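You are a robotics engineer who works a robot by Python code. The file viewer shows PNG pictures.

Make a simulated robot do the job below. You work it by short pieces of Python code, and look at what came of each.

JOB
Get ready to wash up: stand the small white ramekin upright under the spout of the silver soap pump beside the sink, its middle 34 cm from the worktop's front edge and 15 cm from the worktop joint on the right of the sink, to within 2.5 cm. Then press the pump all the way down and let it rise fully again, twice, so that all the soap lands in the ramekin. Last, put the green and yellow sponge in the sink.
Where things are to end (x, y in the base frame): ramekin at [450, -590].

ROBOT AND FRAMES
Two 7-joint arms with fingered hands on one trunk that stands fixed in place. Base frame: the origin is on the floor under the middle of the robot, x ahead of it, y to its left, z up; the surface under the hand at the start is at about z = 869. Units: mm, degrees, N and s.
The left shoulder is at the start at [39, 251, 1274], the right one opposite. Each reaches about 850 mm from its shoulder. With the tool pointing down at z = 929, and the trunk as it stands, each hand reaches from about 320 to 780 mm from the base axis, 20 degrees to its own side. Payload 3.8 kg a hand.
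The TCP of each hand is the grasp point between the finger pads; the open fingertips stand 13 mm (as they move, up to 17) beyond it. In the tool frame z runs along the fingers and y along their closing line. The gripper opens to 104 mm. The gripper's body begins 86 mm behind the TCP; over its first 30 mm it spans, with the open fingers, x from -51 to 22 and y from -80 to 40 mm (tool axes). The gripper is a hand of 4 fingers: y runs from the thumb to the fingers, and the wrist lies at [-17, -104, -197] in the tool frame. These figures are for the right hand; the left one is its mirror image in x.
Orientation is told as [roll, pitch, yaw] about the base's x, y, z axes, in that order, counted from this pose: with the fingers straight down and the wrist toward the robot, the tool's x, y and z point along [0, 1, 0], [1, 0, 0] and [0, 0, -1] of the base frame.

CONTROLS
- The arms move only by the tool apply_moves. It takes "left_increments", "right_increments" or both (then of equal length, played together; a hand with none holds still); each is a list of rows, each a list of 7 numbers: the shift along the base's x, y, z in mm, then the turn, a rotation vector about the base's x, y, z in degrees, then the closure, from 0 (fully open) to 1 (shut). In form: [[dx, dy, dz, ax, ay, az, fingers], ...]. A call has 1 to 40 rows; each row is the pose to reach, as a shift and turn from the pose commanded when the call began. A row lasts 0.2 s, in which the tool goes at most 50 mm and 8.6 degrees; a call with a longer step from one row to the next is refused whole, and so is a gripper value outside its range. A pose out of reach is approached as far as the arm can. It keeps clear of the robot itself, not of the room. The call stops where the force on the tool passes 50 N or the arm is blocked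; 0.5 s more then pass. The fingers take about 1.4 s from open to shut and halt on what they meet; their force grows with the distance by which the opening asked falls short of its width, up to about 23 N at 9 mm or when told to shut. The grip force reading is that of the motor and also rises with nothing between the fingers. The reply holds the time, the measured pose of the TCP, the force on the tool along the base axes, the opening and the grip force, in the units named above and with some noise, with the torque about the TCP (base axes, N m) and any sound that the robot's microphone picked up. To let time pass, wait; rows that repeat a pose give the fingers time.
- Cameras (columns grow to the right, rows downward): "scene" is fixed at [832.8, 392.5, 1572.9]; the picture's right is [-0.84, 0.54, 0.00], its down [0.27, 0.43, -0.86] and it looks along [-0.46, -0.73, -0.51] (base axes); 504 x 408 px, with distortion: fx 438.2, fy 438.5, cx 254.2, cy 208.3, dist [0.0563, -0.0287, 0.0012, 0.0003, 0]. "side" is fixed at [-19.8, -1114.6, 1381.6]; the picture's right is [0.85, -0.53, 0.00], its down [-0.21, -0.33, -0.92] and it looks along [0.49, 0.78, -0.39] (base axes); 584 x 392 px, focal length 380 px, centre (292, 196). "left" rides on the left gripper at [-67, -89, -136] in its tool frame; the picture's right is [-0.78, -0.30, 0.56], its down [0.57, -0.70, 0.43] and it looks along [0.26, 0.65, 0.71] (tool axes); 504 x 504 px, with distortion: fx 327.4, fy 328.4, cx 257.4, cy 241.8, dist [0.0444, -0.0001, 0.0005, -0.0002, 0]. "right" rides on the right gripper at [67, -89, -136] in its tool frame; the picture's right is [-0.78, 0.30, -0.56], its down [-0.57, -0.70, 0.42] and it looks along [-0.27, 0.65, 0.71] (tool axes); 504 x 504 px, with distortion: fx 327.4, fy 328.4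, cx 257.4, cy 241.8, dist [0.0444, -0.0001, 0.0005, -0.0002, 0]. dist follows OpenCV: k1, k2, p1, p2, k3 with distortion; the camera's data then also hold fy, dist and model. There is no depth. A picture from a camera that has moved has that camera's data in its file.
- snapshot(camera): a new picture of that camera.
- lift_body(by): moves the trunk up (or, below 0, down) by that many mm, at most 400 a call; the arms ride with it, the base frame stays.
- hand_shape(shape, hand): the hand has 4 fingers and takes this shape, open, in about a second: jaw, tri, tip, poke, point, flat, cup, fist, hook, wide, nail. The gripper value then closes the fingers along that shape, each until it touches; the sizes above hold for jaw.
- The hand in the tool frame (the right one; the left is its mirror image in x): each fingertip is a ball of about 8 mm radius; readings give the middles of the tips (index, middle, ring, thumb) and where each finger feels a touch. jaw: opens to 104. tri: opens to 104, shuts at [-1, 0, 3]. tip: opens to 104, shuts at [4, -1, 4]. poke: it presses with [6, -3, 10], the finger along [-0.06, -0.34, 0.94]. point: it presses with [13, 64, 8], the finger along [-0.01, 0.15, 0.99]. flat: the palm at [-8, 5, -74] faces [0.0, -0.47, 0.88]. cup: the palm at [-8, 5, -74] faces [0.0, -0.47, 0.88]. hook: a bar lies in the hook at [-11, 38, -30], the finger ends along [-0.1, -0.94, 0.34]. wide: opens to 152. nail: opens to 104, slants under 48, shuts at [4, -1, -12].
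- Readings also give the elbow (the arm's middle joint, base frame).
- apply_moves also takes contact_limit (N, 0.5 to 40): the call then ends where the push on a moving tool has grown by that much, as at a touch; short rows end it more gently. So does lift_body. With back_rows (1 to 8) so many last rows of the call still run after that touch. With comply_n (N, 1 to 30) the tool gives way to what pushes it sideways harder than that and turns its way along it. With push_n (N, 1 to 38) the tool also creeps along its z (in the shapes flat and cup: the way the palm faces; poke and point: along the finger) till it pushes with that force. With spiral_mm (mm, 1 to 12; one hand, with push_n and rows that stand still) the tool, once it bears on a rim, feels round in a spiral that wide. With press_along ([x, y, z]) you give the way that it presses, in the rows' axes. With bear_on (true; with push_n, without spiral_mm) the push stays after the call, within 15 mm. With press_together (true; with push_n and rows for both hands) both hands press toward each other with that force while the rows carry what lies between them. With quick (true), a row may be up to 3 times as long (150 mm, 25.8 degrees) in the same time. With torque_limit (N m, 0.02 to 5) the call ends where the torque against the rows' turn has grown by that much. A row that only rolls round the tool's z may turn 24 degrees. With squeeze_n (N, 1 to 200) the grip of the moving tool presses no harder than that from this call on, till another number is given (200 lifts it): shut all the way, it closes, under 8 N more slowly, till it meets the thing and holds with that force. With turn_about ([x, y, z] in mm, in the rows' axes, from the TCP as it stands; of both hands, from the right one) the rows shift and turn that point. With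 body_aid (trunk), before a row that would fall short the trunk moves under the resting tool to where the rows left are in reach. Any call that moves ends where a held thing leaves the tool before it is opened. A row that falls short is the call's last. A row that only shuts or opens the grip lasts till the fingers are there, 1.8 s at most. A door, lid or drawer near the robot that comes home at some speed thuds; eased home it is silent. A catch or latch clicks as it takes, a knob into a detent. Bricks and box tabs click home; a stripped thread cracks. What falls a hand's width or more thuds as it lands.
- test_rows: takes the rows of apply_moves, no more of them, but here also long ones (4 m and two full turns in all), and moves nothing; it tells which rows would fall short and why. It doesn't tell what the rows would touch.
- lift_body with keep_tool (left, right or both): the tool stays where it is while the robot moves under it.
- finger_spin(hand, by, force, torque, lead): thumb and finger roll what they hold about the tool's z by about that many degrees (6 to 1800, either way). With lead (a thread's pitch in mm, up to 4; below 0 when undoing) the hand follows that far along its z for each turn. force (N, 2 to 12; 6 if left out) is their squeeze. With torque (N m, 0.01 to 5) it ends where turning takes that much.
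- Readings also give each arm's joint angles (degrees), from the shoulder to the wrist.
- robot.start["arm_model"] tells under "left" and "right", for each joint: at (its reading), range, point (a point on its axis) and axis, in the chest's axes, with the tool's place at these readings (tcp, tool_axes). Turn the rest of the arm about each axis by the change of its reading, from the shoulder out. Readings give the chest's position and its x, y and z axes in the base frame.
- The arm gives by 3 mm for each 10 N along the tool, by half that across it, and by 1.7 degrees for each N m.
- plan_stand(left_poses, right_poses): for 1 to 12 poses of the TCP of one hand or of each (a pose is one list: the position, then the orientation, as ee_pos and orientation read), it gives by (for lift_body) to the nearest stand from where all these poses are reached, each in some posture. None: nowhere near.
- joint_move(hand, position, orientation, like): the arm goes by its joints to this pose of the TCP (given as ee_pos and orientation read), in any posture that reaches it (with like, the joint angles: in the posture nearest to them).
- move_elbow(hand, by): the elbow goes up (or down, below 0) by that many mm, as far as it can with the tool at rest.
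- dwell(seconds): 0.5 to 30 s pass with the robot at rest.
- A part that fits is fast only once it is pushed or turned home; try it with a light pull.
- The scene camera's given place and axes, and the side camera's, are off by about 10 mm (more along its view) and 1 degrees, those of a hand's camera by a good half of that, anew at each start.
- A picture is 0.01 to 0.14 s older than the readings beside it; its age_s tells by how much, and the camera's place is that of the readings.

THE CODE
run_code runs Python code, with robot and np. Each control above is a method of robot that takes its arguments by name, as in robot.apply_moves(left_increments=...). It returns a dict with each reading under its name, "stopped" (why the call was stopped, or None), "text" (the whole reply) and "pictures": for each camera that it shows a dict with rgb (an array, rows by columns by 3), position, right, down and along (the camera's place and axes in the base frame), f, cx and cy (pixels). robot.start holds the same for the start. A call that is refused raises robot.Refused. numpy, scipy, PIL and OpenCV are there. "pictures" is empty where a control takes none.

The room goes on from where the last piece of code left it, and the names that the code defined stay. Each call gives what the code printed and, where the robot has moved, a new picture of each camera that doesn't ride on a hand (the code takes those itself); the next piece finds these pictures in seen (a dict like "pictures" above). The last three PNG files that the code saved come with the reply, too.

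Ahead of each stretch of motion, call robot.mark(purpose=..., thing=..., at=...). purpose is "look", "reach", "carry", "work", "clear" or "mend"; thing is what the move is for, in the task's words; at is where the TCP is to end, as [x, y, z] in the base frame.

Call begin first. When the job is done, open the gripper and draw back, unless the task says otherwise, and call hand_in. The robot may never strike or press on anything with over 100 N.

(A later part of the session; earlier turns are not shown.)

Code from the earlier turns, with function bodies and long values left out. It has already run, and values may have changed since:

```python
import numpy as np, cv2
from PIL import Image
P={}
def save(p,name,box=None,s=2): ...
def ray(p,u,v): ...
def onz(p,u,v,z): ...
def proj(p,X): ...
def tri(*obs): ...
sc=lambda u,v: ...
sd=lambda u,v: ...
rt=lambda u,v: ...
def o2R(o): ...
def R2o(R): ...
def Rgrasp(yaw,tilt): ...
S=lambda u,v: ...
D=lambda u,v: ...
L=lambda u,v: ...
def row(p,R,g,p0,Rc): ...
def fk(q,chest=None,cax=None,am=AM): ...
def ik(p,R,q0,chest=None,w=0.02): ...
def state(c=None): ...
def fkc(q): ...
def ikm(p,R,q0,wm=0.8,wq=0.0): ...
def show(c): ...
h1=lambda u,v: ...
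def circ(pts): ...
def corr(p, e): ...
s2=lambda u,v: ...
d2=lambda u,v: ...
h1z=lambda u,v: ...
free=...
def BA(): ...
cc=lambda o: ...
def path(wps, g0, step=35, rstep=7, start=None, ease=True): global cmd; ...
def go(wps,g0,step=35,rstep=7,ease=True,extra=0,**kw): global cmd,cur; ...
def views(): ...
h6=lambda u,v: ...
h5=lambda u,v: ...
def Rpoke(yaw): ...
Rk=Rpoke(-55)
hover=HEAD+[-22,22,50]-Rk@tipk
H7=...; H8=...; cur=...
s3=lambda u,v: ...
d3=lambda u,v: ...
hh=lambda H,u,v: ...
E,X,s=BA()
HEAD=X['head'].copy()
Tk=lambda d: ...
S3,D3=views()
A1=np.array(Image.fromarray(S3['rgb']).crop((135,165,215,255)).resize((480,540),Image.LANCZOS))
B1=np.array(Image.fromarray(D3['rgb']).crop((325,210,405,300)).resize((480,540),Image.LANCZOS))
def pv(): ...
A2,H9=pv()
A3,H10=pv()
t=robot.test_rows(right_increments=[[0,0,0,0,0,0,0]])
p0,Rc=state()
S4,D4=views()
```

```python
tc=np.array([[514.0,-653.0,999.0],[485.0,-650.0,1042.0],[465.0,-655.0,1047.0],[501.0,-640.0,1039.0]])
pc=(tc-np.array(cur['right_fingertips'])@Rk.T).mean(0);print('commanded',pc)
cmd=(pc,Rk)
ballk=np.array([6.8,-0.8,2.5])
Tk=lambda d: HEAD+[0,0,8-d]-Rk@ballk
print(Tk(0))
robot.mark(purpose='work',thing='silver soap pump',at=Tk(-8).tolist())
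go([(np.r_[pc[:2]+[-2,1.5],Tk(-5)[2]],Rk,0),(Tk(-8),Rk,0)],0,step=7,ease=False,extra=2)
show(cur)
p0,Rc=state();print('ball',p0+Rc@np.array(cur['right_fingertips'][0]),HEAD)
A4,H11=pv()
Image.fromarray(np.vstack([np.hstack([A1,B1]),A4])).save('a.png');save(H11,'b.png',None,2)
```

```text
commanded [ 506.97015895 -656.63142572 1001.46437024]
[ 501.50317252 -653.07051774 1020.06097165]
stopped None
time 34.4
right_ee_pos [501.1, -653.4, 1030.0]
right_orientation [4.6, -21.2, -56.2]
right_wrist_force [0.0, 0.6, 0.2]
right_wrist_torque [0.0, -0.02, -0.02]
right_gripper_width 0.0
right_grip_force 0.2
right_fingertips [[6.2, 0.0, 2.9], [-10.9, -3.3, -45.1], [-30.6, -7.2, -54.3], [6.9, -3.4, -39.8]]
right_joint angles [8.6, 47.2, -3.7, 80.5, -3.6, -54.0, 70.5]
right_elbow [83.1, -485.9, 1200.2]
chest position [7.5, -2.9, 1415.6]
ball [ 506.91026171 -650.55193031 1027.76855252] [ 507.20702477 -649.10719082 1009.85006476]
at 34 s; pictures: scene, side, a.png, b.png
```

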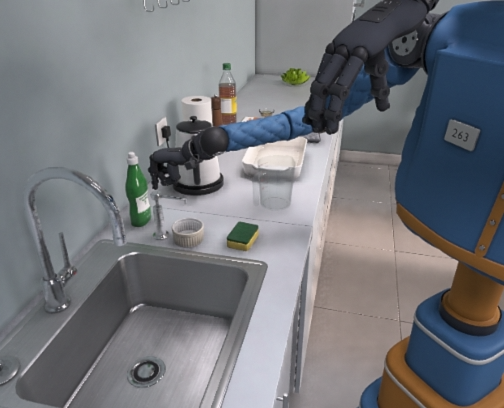

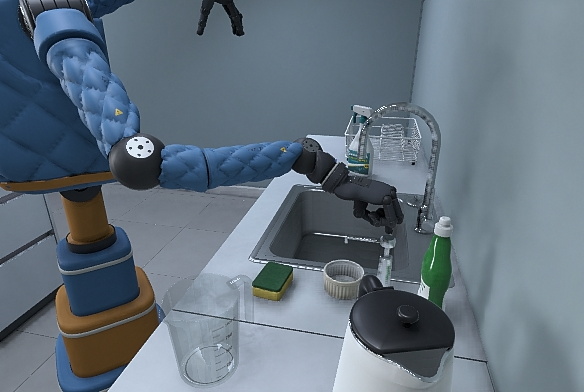

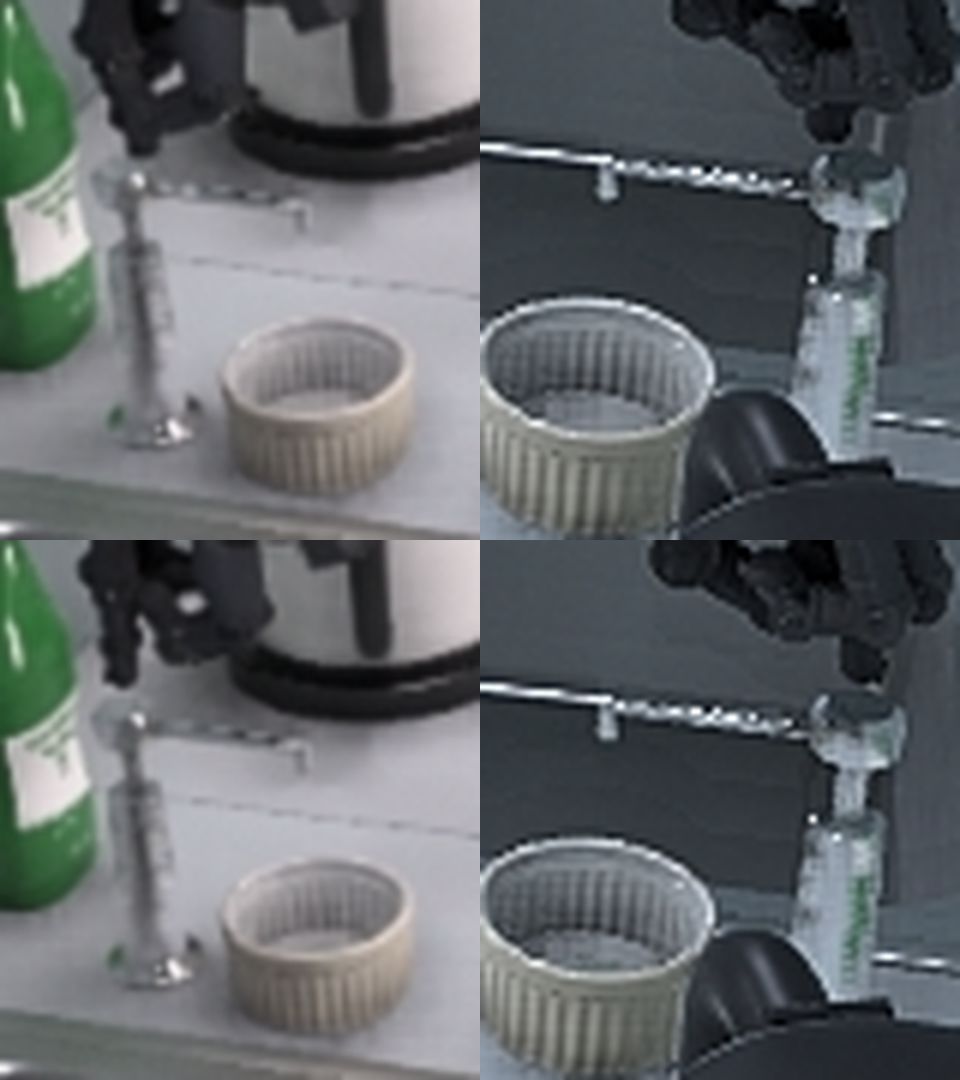

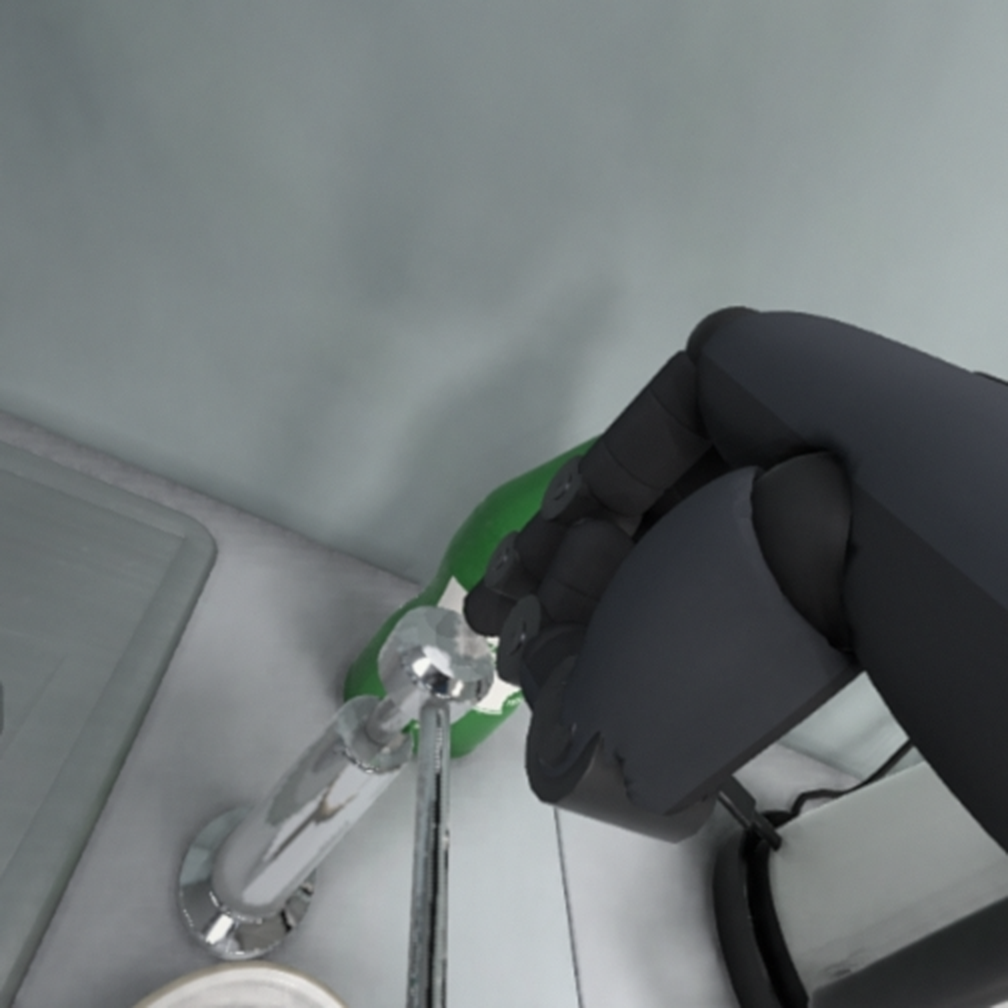

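```python
top=np.array(cur['right_ee_pos'])[2]-(1027.77-8-HEAD[2])   # TCP z at first touch
base=cmd[0].copy();base[2]=cmd[0][2]-9.9
Td=lambda d: base+[-0.5,1.5,-d]
robot.mark(purpose='work',thing='silver soap pump',at=Td(22).tolist())
go([(Td(0),Rk,0),(Td(26),Rk,0)],0,step=4,ease=False,extra=2,contact_limit=32)
show(cur);print('depth',top-cur['right_ee_pos'][2],cur.get('right_mean force'))
p0,Rc=state();print('ball',p0+Rc@np.array(cur['right_fingertips'][0]),HEAD)
A5,H12=pv()
Image.fromarray(np.vstack([A4,A5])).save('a.png');save(H12,'b.png',None,2)
```

```text
stopped None
time 37.0
right_ee_pos [502.6, -652.4, 1005.7]
right_orientation [5.0, -22.0, -56.1]
right_wrist_force [-5.8, 1.9, 17.9]
right_wrist_torque [-0.02, -0.1, -0.01]
right_gripper_width 0.0
right_grip_force 0.1
right_fingertips [[6.2, 0.0, 2.9], [-10.9, -3.3, -45.1], [-30.6, -7.2, -54.3], [6.9, -3.4, -39.8]]
right_joint angles [9.5, 44.2, -4.4, 75.7, -7.9, -49.6, 72.4]
right_elbow [90.3, -474.6, 1188.5]
chest position [4.5, 1.4, 1415.2]
right_touch [[3.5, 2.2, 11.0], None, None, None]
depth 14.380064758735102 [-5.17, 1.8, 17.46]
ball [ 508.4269853  -649.54441351 1003.52241691] [ 507.20702477 -649.10719082 1009.85006476]
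at 37 s; pictures: scene, side, a.png, b.png
```

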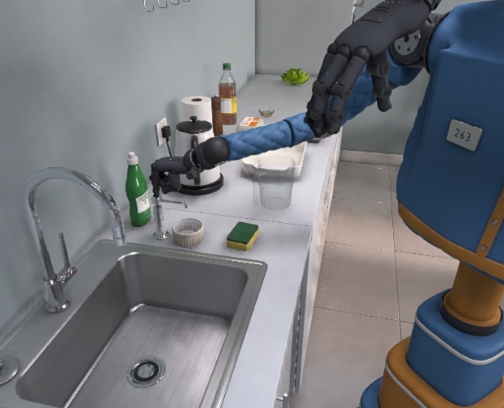

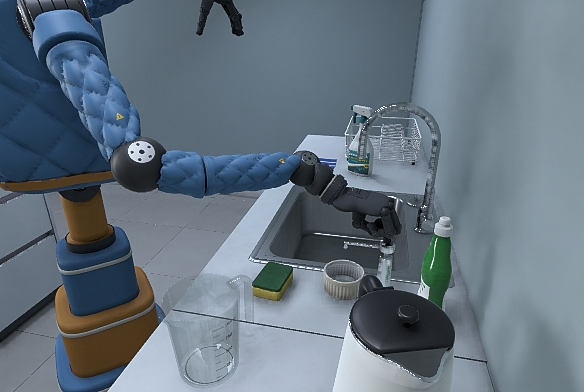

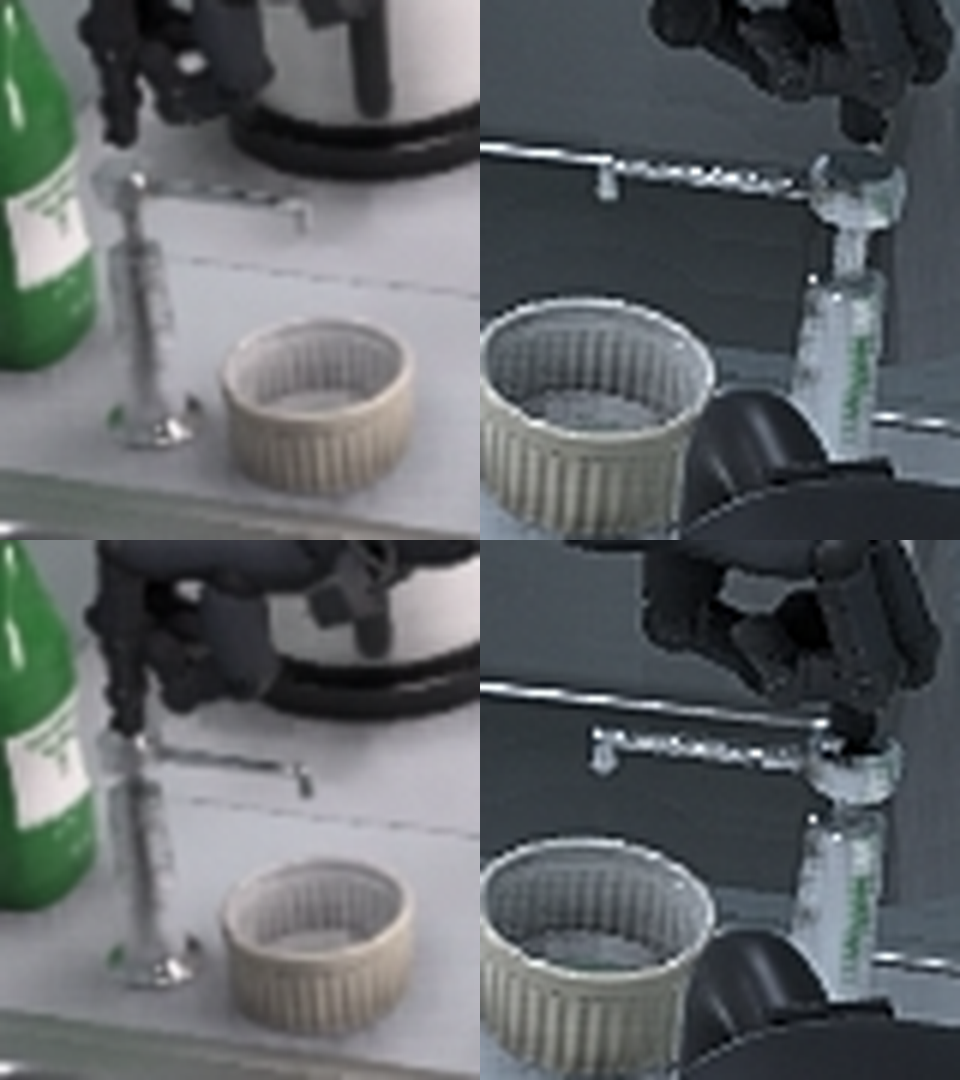

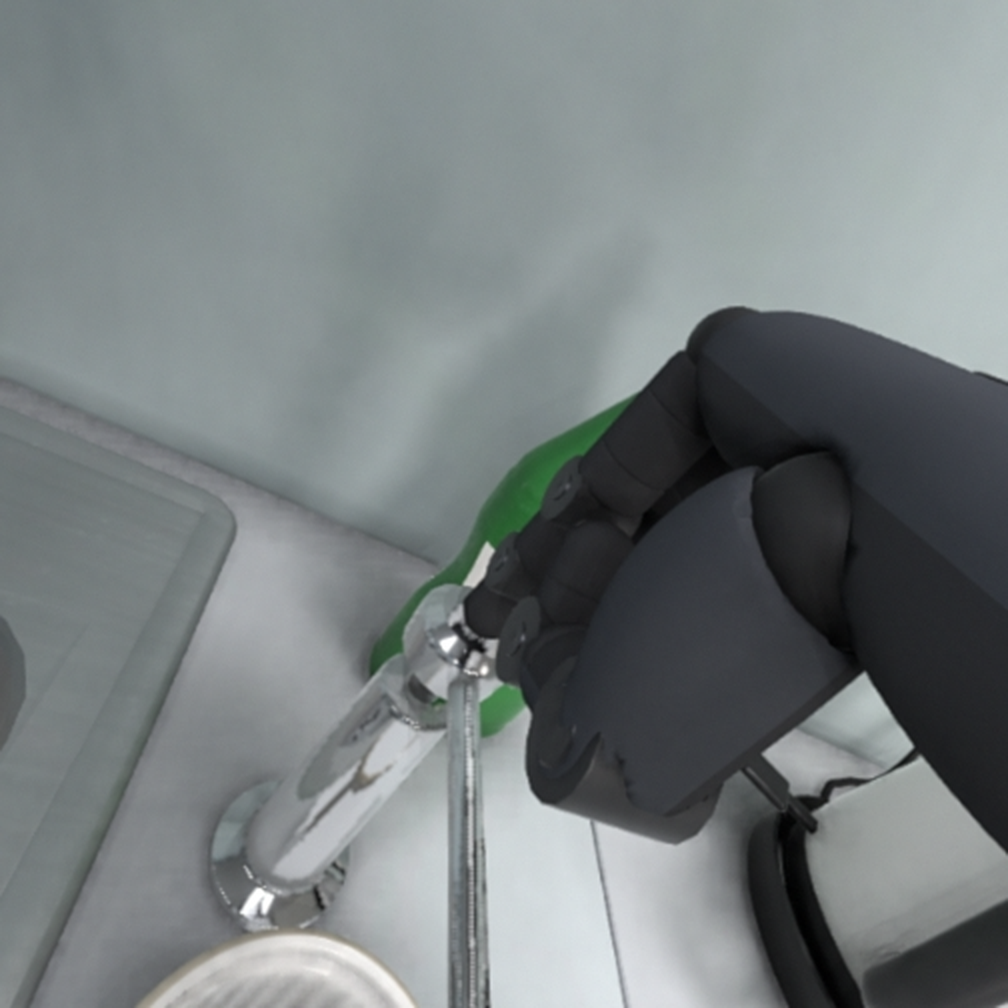

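```python
go([(Td(31),Rk,0)],0,step=2.5,ease=False,extra=2,contact_limit=15)
show(cur);print('depth',top-cur['right_ee_pos'][2],cur.get('right_mean force'))
A6,H13=pv()
Image.fromarray(np.vstack([A5,A6])).save('a.png')
```

```text
stopped None
time 38.0
right_ee_pos [503.1, -652.8, 1005.6]
right_orientation [5.1, -22.3, -56.3]
right_wrist_force [-7.4, 2.1, 24.1]
right_wrist_torque [-0.04, -0.12, -0.01]
right_gripper_width 0.0
right_grip_force 0.0
right_fingertips [[7.0, -1.3, 2.9], [-10.9, -3.3, -45.1], [-30.6, -7.2, -54.3], [6.9, -3.4, -39.8]]
right_joint angles [9.8, 44.0, -4.4, 75.1, -8.5, -49.1, 72.6]
right_elbow [91.7, -473.7, 1190.9]
chest position [3.1, 1.5, 1415.7]
right_touch [[3.6, 2.0, 10.6], None, None, None]
depth 14.480064758735125 [-7.22, 1.79, 24.74]
at 38 s; pictures: scene, side, a.png
```

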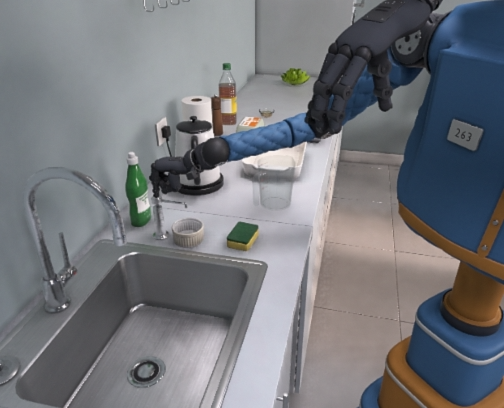

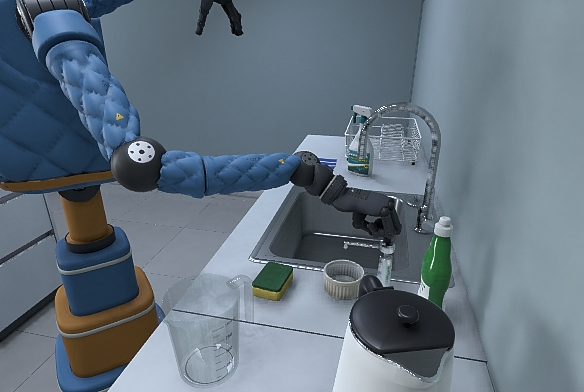

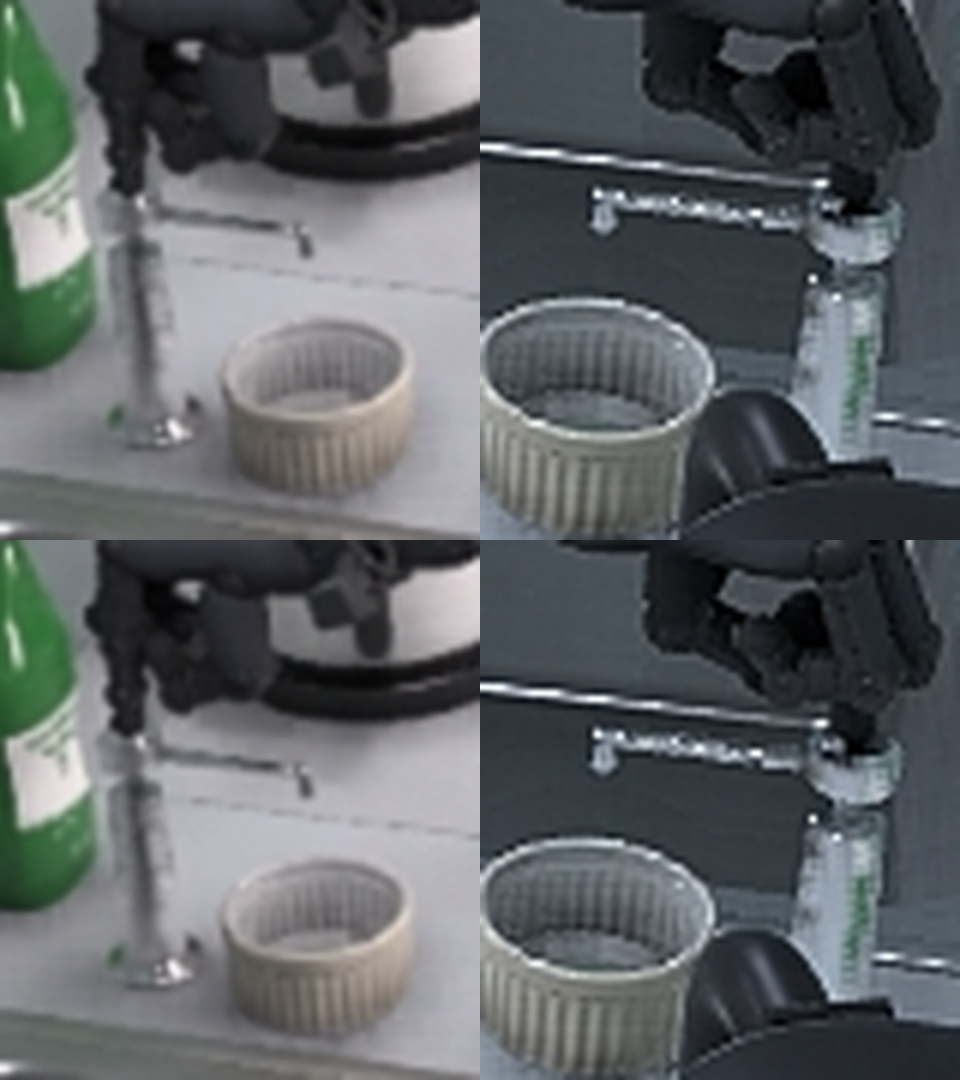

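```python
SP=np.mean([X[k] for k in 'ABCD'],0);print('sponge',SP)
Rs=o2R([0,0,-51.5])
GS=np.r_[SP[:2]+Rs[:2,0]*4,888.]
robot.mark(purpose='work',thing='silver soap pump',at=Td(-14).tolist())
go([(Td(-14),Rk,0)],0,step=12,ease=False)
A7,H14=pv()
print(cur['right_wrist_force'],cur['right_ee_pos'])
Image.fromarray(np.vstack([np.hstack([A1,B1]),A7])).save('a.png')
# orientation really commanded (the give-way changed it a little)
p0,Rc=state();cmd=(p0,Rc)
wps=[(p0+[-25,25,22],Rc,0),([385,-548,1035],o2R([1,-8,-53]),0),(GS+[0,0,85],Rs,0)]
print(robot.test_rows(right_increments=path(wps,0)+[row(GS,Rs,0,*cmd)])['text'])
save(P['right'],'b.png',(0,90,300,440),3)
```

```text
sponge [ 319.97212192 -501.39515356  898.84938416]
[0.9, 0.8, -0.6] [501.5, -652.9, 1033.7]
every row is in reach
right fingertips at the last pose, as now bent (base frame): [[329.0, -493.0, 884.0], [313.0, -502.0, 932.0], [296.0, -511.0, 941.0], [326.0, -490.0, 927.0]]
at 39 s; pictures: scene, side, a.png, b.png
```

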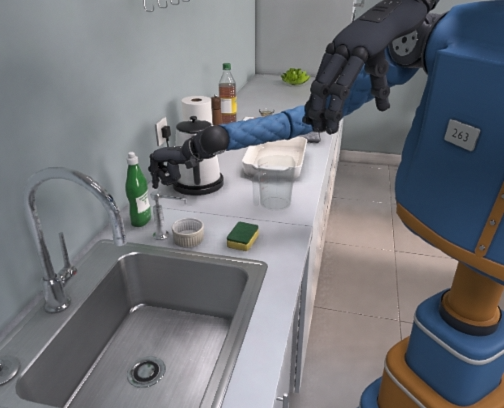

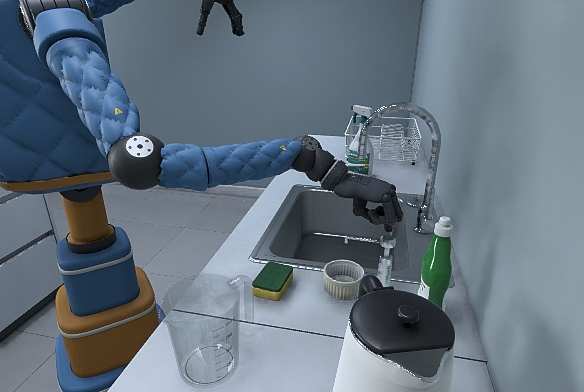

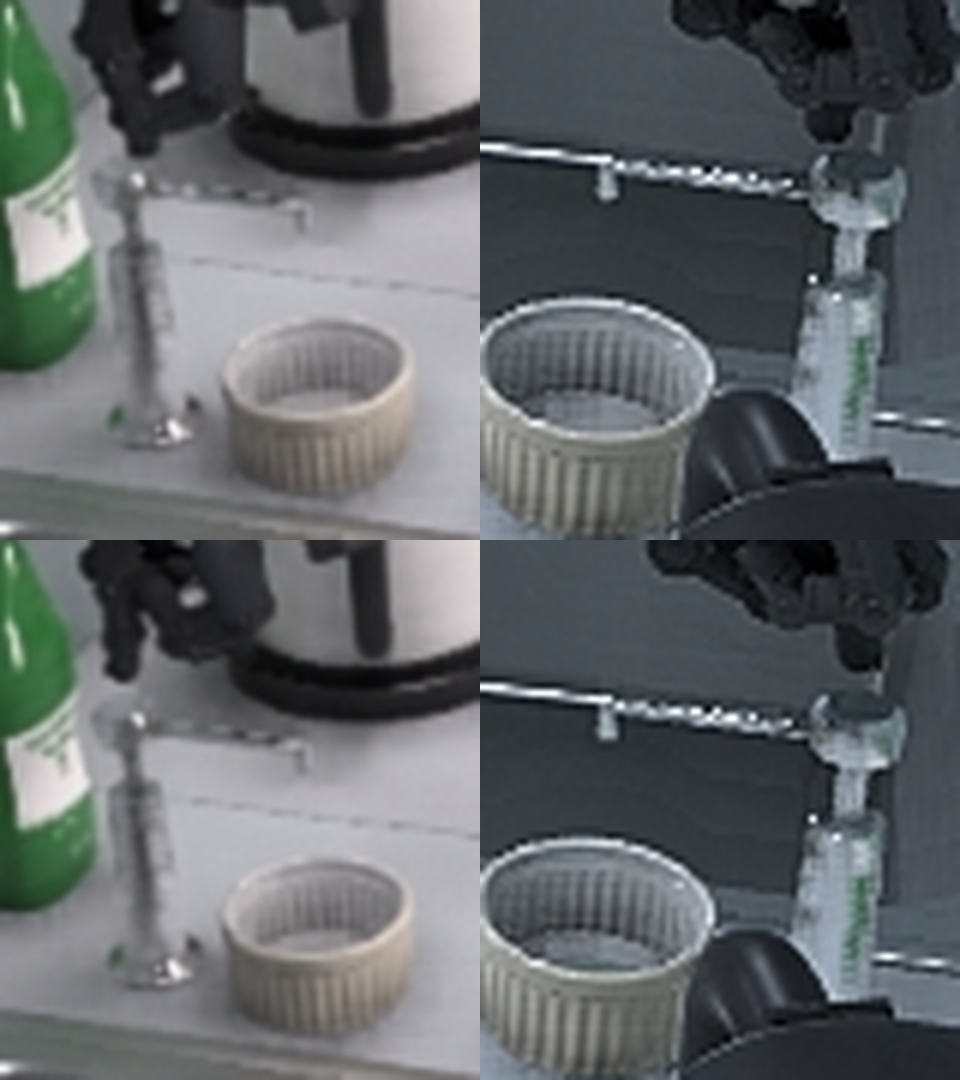

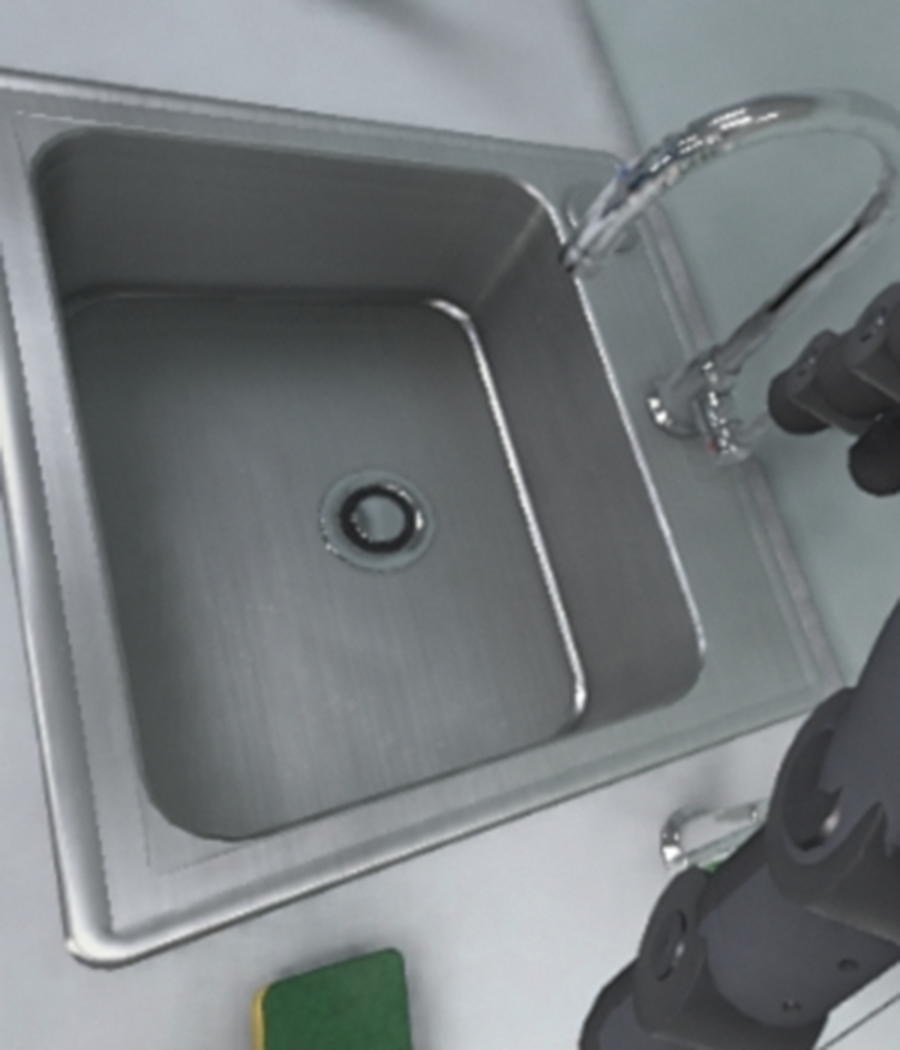

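```python
robot.mark(purpose='reach',thing='green and yellow sponge',at=GS.tolist())
go(wps,0,step=36)
cur=robot.hand_shape(shape='jaw',hand='right')
show(cur)
H15=robot.snapshot(camera='right')['pictures']['right'];H15['cam']='right'
save(H15,'a.png',None,2)
r3=lambda u,v:cc((P['right'],u/3-.5,90+v/3-.5))
nv=np.array([.7071,-.7071,0]);tv=np.array([.7071,.7071,0])
for n,o,z in [('near',(35,190),870),('near',(143,770),870),('right',(260,836),870),('right',(660,706),870),('far',(690,610),870),('far',(575,280),870),('left',(110,127),870),('left',(490,172),870),('floor far',(520,490),700),('floor left',(250,296),700),('drain',(378,520),700)]:
    q=onz(*r3(*o),z);print(n,q.round(0),'n',round(q@nv),'t',round(q@tv))
```

```text
stopped None
time 42.8
right_ee_pos [323.5, -497.8, 973.1]
right_orientation [-0.1, 0.1, -51.4]
right_wrist_force [0.4, -0.6, -0.9]
right_wrist_torque [-0.01, -0.01, 0.0]
right_gripper_width 94.0
right_grip_force 0.2
right_fingertips [[11.8, 57.3, 2.3], [-10.5, 52.5, 4.5], [-33.5, 52.8, 1.6], [0.1, -55.9, 1.0]]
right_joint angles [-26.0, 46.7, 6.0, 117.8, 8.8, -74.6, 73.2]
right_elbow [-46.8, -488.5, 1206.5]
chest position [6.0, -2.8, 1415.9]
near [654. -87. 870.] n 524 t 401
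near [ 401. -342.  870.] n 525 t 41
right [ 398. -409.  870.] n 571 t -8
right [ 580. -589.  870.] n 826 t -7
far [ 659. -581.  870.] n 877 t 55
far [ 867. -371.  870.] n 875 t 350
left [725. -80. 870.] n 569 t 456
left [ 908. -266.  870.] n 830 t 454
floor far [ 774. -442.  700.] n 860 t 234
floor left [ 788. -167.  700.] n 675 t 439
drain [ 674. -358.  700.] n 730 t 223
at 43 s; pictures: scene, side, a.png
```

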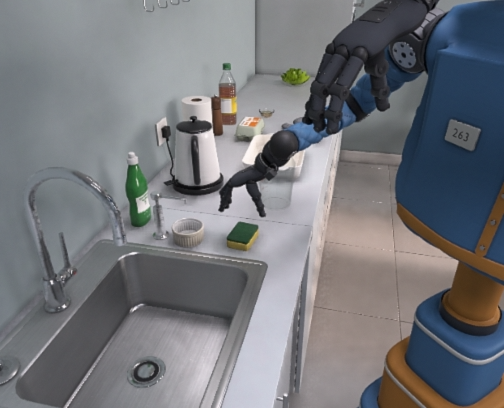

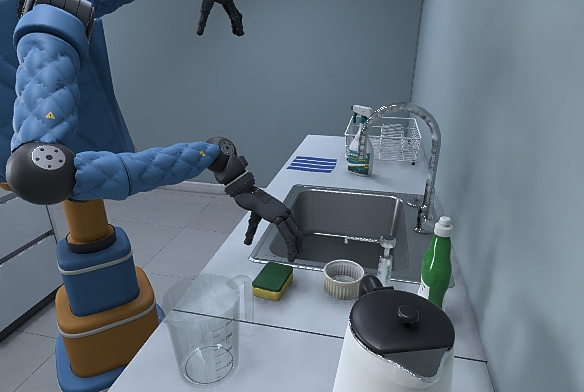

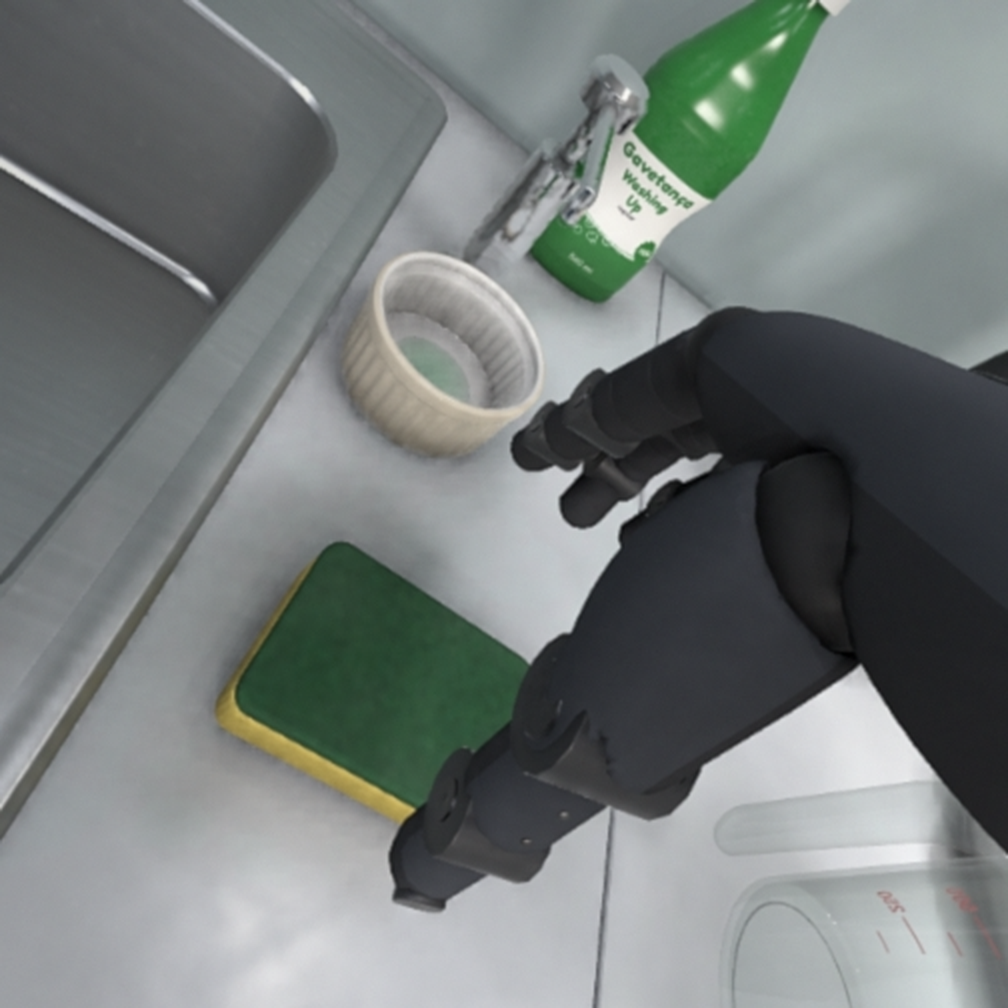

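```python
for n,o in [('D',(336,535)),('C',(229,702)),('far edge',(528,662)),('near edge',(415,806))]:
    q=onz(*cc(hh(H15,*o)),899);print(n,q.round(0),((q-GS)@Rs).round(1))
go([(GS+[0,0,14],Rs,0.08)],0,step=24)
go([(GS,Rs,0.08)],0.08,step=5,ease=False,contact_limit=5)
print(cur['stopped'],cur['right_ee_pos'],cur['right_wrist_force'])
if not cur['stopped']:
    cur=robot.apply_moves(right_increments=[[0,0,0,0,0,0,0.65]],squeeze_n=8)
show(cur)
H16=robot.snapshot(camera='right')['pictures']['right'];H16['cam']='right'
save(H16,'a.png',None,2)
```

```text
D [ 378. -499.  899.] [ 42.7  33.8 -11. ]
C [ 338. -448.  899.] [ 42.9 -30.6 -11. ]
far edge [ 308. -554.  899.] [-46.2  33.2 -11. ]
near edge [ 285. -489.  899.] [-23.2 -31.3 -11. ]
None [321.0, -498.7, 887.0] [-0.1, -0.4, 0.9]
stopped None
time 46.5
right_ee_pos [323.7, -497.8, 888.0]
right_orientation [-0.1, 0.1, -51.4]
right_wrist_force [0.5, 0.1, -0.4]
right_wrist_torque [0.01, -0.02, 0.02]
right_gripper_width 50.1
right_grip_force 7.7
right_fingertips [[9.3, 32.4, 3.8], [-11.0, 32.3, 4.2], [-32.6, 29.9, 0.6], [-0.2, -35.9, 2.8]]
right_joint angles [-21.2, 40.3, -2.0, 103.1, 0.4, -63.0, 74.5]
right_elbow [-39.8, -460.1, 1177.1]
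chest position [5.7, -3.0, 1414.0]
at 47 s; pictures: scene, side, a.png
```

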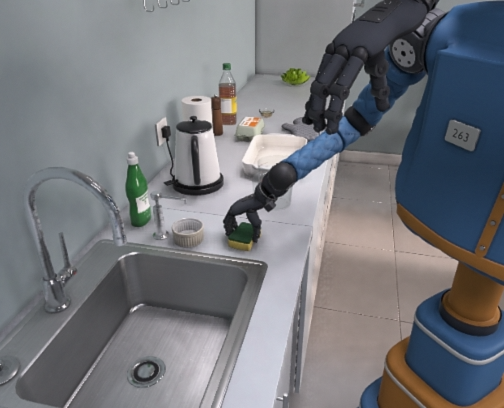

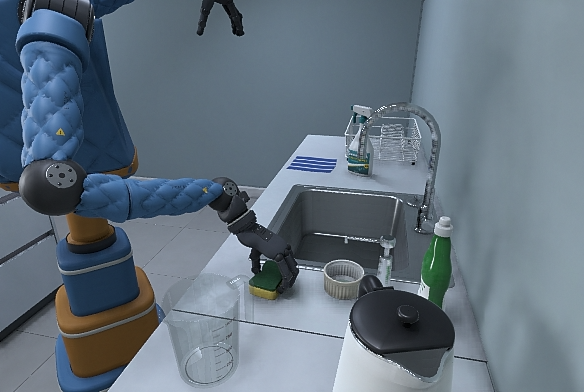

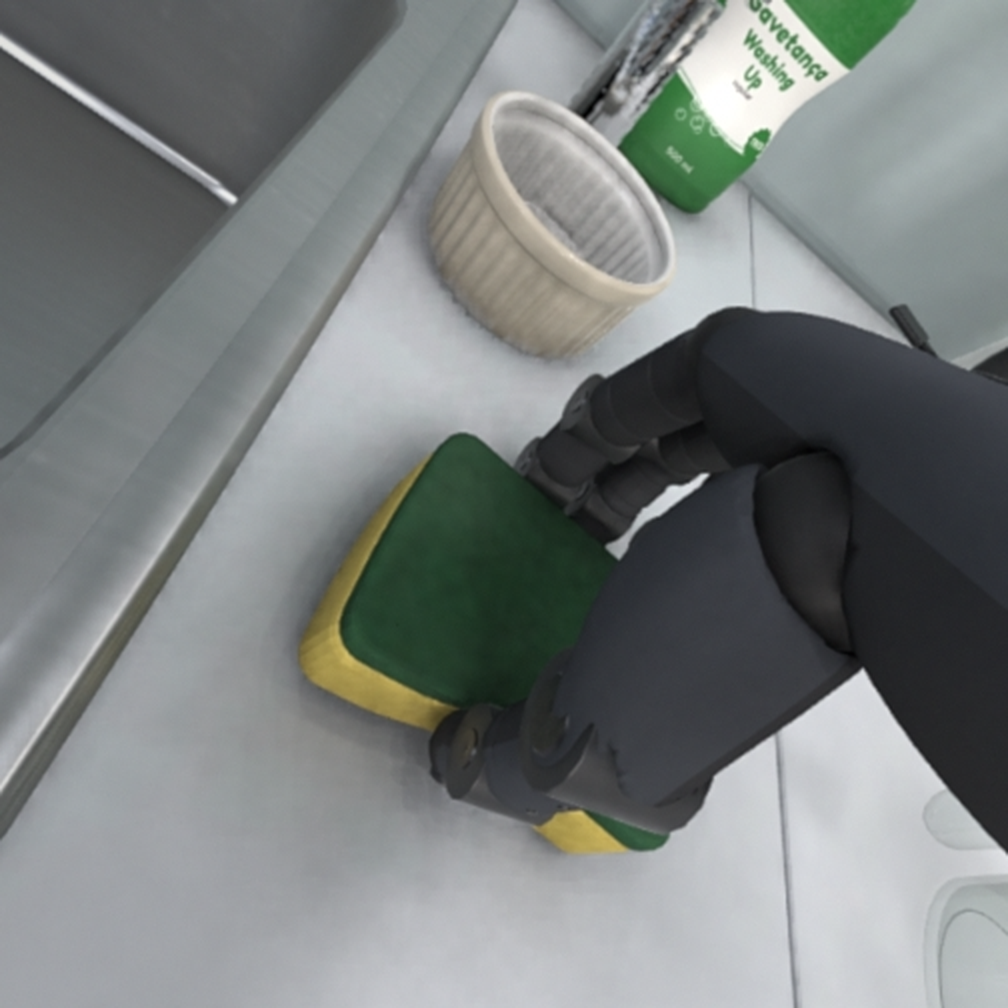

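```python
Rq=o2R([0,0,-42]);Q=690*nv+115*tv
print(Q)
wps=[(GS+[0,0,30],Rs,.65),(GS+[35,20,62],Rs,.65),([480,-425,950],o2R([0,0,-45]),.65),(Q+[-22,0,930],Rq,.65),(Q+[0,0,880],Rq,.65)]
t=robot.test_rows(right_increments=path(wps,.65,step=34))['text'];print(t)
print(robot.plan_stand(right_poses=[[*Q[:2],715,0,0,-42]])['text'])
robot.mark(purpose='carry',thing='green and yellow sponge',at=[float(Q[0]),float(Q[1]),720])
if 'every row' in t:
    go(wps,.65,step=34)
    show(cur)
    H17=robot.snapshot(camera='right')['pictures']['right'];H17['cam']='right'
    save(H17,'a.png',None,2)
```

```text
[ 569.2155 -406.5825    0.    ]
every row is in reach
right fingertips at the last pose, as now bent (base frame): [[599.0, -419.0, 875.0], [585.0, -434.0, 876.0], [570.0, -449.0, 878.0], [546.0, -383.0, 876.0]]
by: -300.0
stopped None
time 49.8
right_ee_pos [568.1, -404.3, 880.1]
right_orientation [-0.1, 0.2, -42.0]
right_wrist_force [-0.3, 0.4, 0.0]
right_wrist_torque [-0.01, 0.02, -0.02]
right_gripper_width 38.4
right_grip_force 4.5
right_fingertips [[9.2, 27.3, 4.5], [-10.8, 25.0, 4.0], [-32.7, 23.2, 1.0], [0.7, -29.5, 2.6]]
right_joint angles [28.3, 21.8, -22.5, 57.2, -2.8, -56.7, 60.4]
right_elbow [190.5, -359.2, 1158.3]
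chest position [8.2, -1.5, 1415.8]
at 50 s; pictures: scene, side, a.png
```

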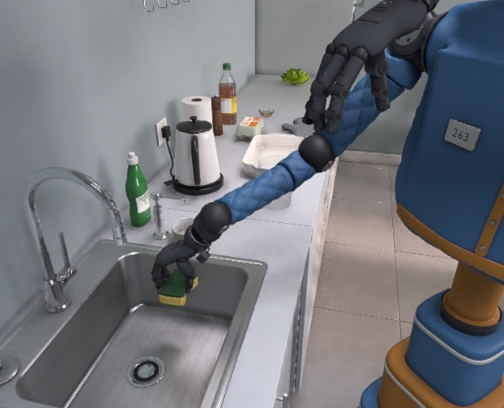

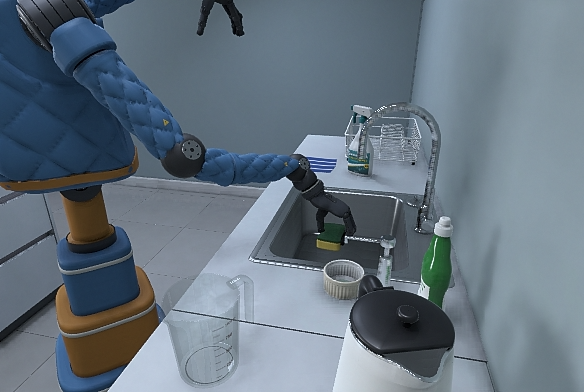

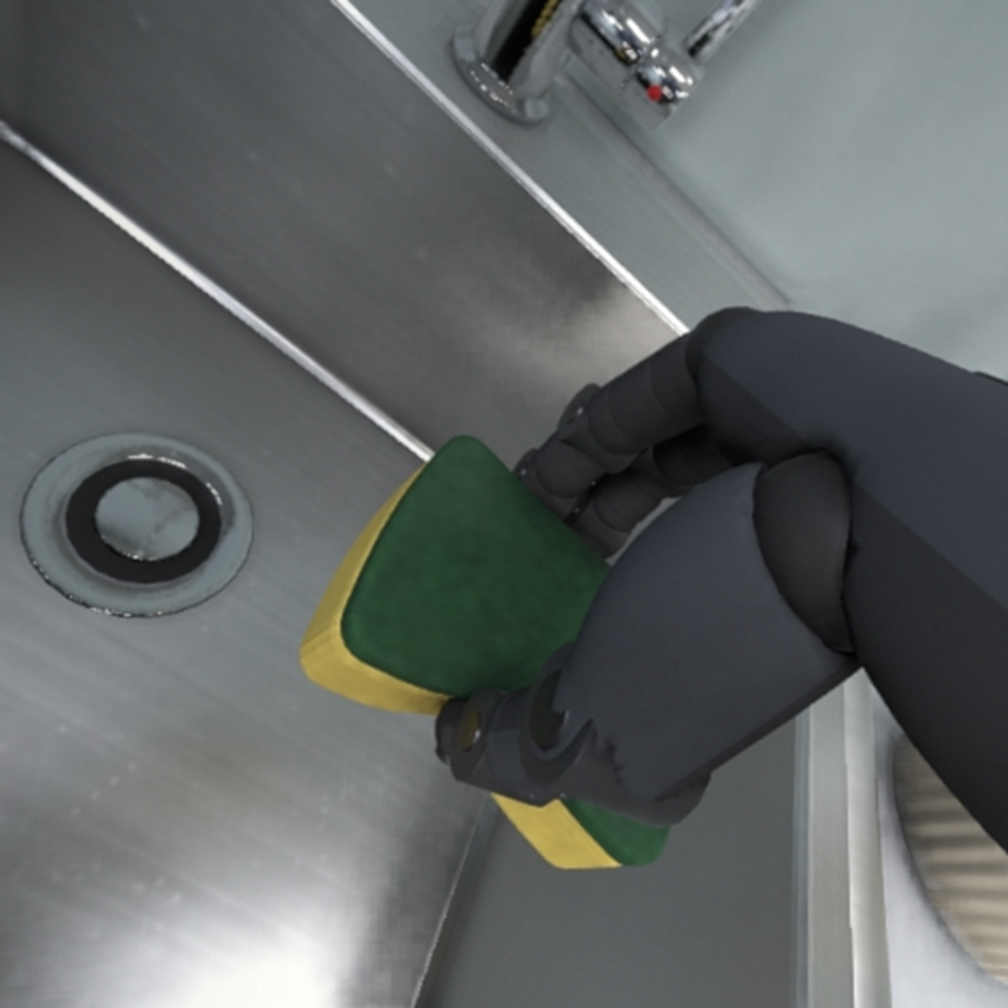

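```python
d,err=tri(cc(hh(H17,137,522)),cc(S(146,371)),cc(r3(378,520)[0:1]+r3(378,520)[1:]) if False else r3(378,520));print('drain',d,err)
by=-min(145,880-(d[2]+19+16))
print(by)
cur=robot.lift_body(by=float(by))
show(cur)
p0,Rc=state();cmd=(p0,Rq)
t=robot.test_rows(right_increments=[[0,0,-30,0,0,0,.65]])['text'];print(t)
H18=robot.snapshot(camera='right')['pictures']['right'];H18['cam']='right'
save(H18,'a.png',None,2)
```

```text
drain [ 675.2 -358.4  700.9] [0.9, 1.4, 1.1]
-144.10000000000002
stopped None
time 52.2
right_ee_pos [569.2, -405.4, 736.2]
right_orientation [-0.1, 0.1, -42.0]
right_wrist_force [0.8, -0.2, -0.4]
right_wrist_torque [0.01, 0.0, 0.02]
right_gripper_width 38.6
right_grip_force 5.9
right_fingertips [[9.3, 27.0, 4.3], [-10.8, 25.0, 4.0], [-30.6, 23.3, 0.9], [0.7, -29.5, 2.6]]
right_joint angles [25.1, 14.5, -5.2, 62.6, -11.9, -57.4, 49.4]
right_elbow [184.2, -328.8, 993.1]
chest position [23.0, -0.9, 1272.2]
every row is in reach
right fingertips at the last pose, as now bent (base frame): [[595.0, -416.0, 701.0], [581.0, -430.0, 701.0], [566.0, -444.0, 704.0], [548.0, -385.0, 702.0]]
at 52 s; pictures: scene, side, a.png
```

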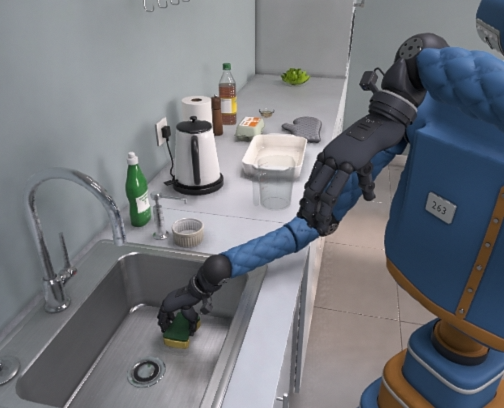

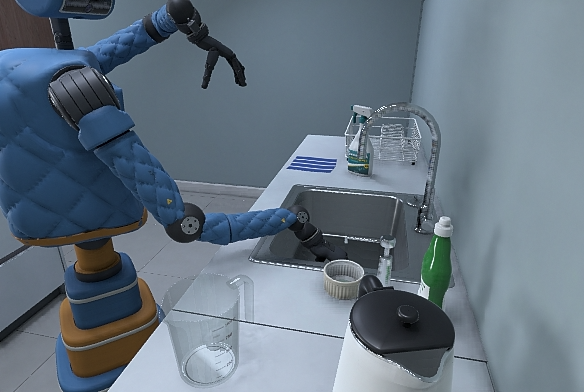

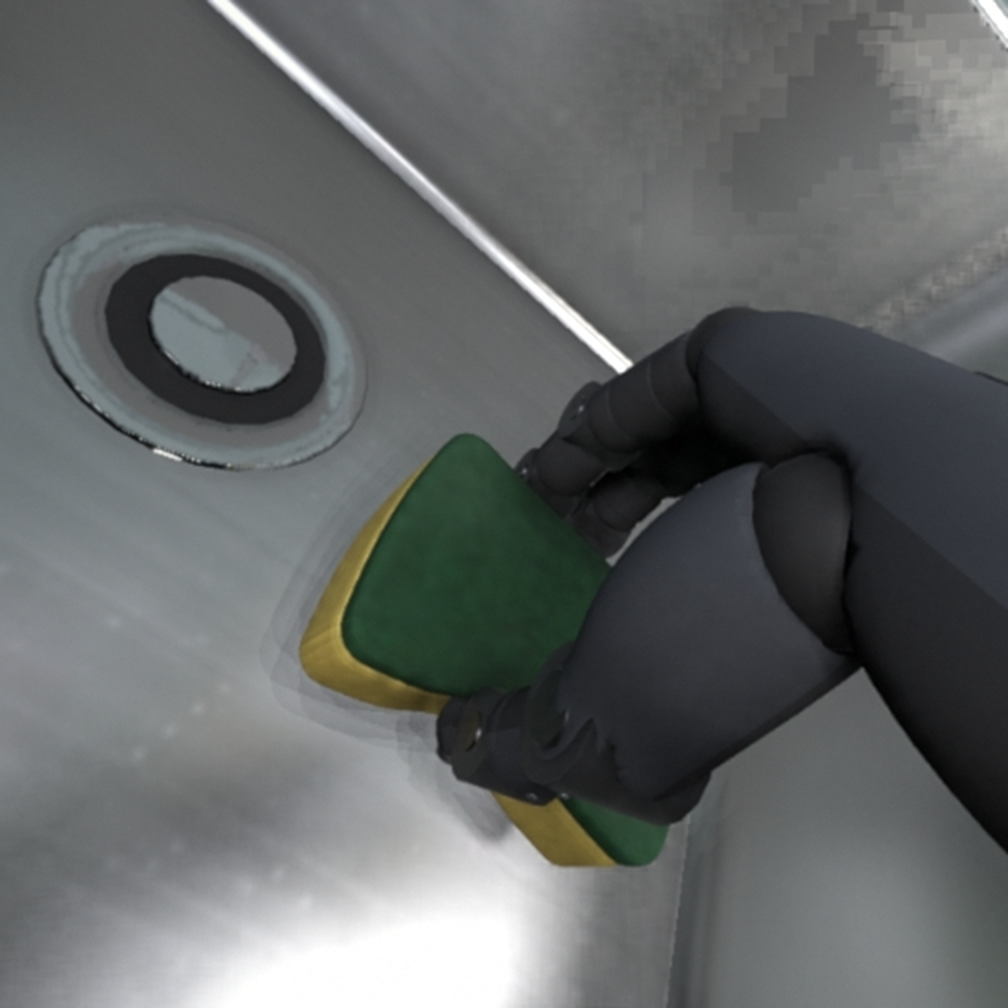

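```python
go([(np.r_[p0[:2],714],Rq,.65)],.65,step=4,ease=False,contact_limit=2.5)
show(cur)
p1,_=state()
robot.mark(purpose='clear',thing='green and yellow sponge',at=[470,-370,1010])
cur=robot.apply_moves(right_increments=[[0,0,0,0,0,0,0]])
print(cur['right_gripper_width'],cur['right_ee_pos'])
p1,_=state();cmd=(p1,Rq)
wps=[(p1+[0,0,70],Rq,0),(p1+[-15,8,190],Rq,0),([470,-370,1000],Rq,0)]
print(robot.test_rows(right_increments=path(wps,0,step=36))['text'])
H19=robot.snapshot(camera='right')['pictures']['right'];H19['cam']='right'
save(H19,'a.png',None,2)
```

```text
stopped None
time 53.9
right_ee_pos [570.0, -405.3, 714.2]
right_orientation [-0.1, 0.2, -42.0]
right_wrist_force [-0.3, 0.1, 2.7]
right_wrist_torque [0.02, 0.01, 0.01]
right_gripper_width 38.5
right_grip_force 5.2
right_fingertips [[8.9, 27.3, 4.4], [-10.8, 25.0, 4.0], [-30.6, 23.3, 0.9], [0.7, -29.5, 2.6]]
right_joint angles [26.6, 13.7, -5.6, 56.3, -13.4, -52.8, 51.1]
right_elbow [191.2, -325.0, 997.9]
chest position [23.3, -0.7, 1272.1]
100.6 [569.5, -404.8, 714.7]
every row is in reach
right fingertips at the last pose, as now bent (base frame): [[520.0, -400.0, 995.0], [507.0, -419.0, 994.0], [491.0, -437.0, 997.0], [425.0, -331.0, 997.0]]
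at 55 s; pictures: scene, side, a.png
```

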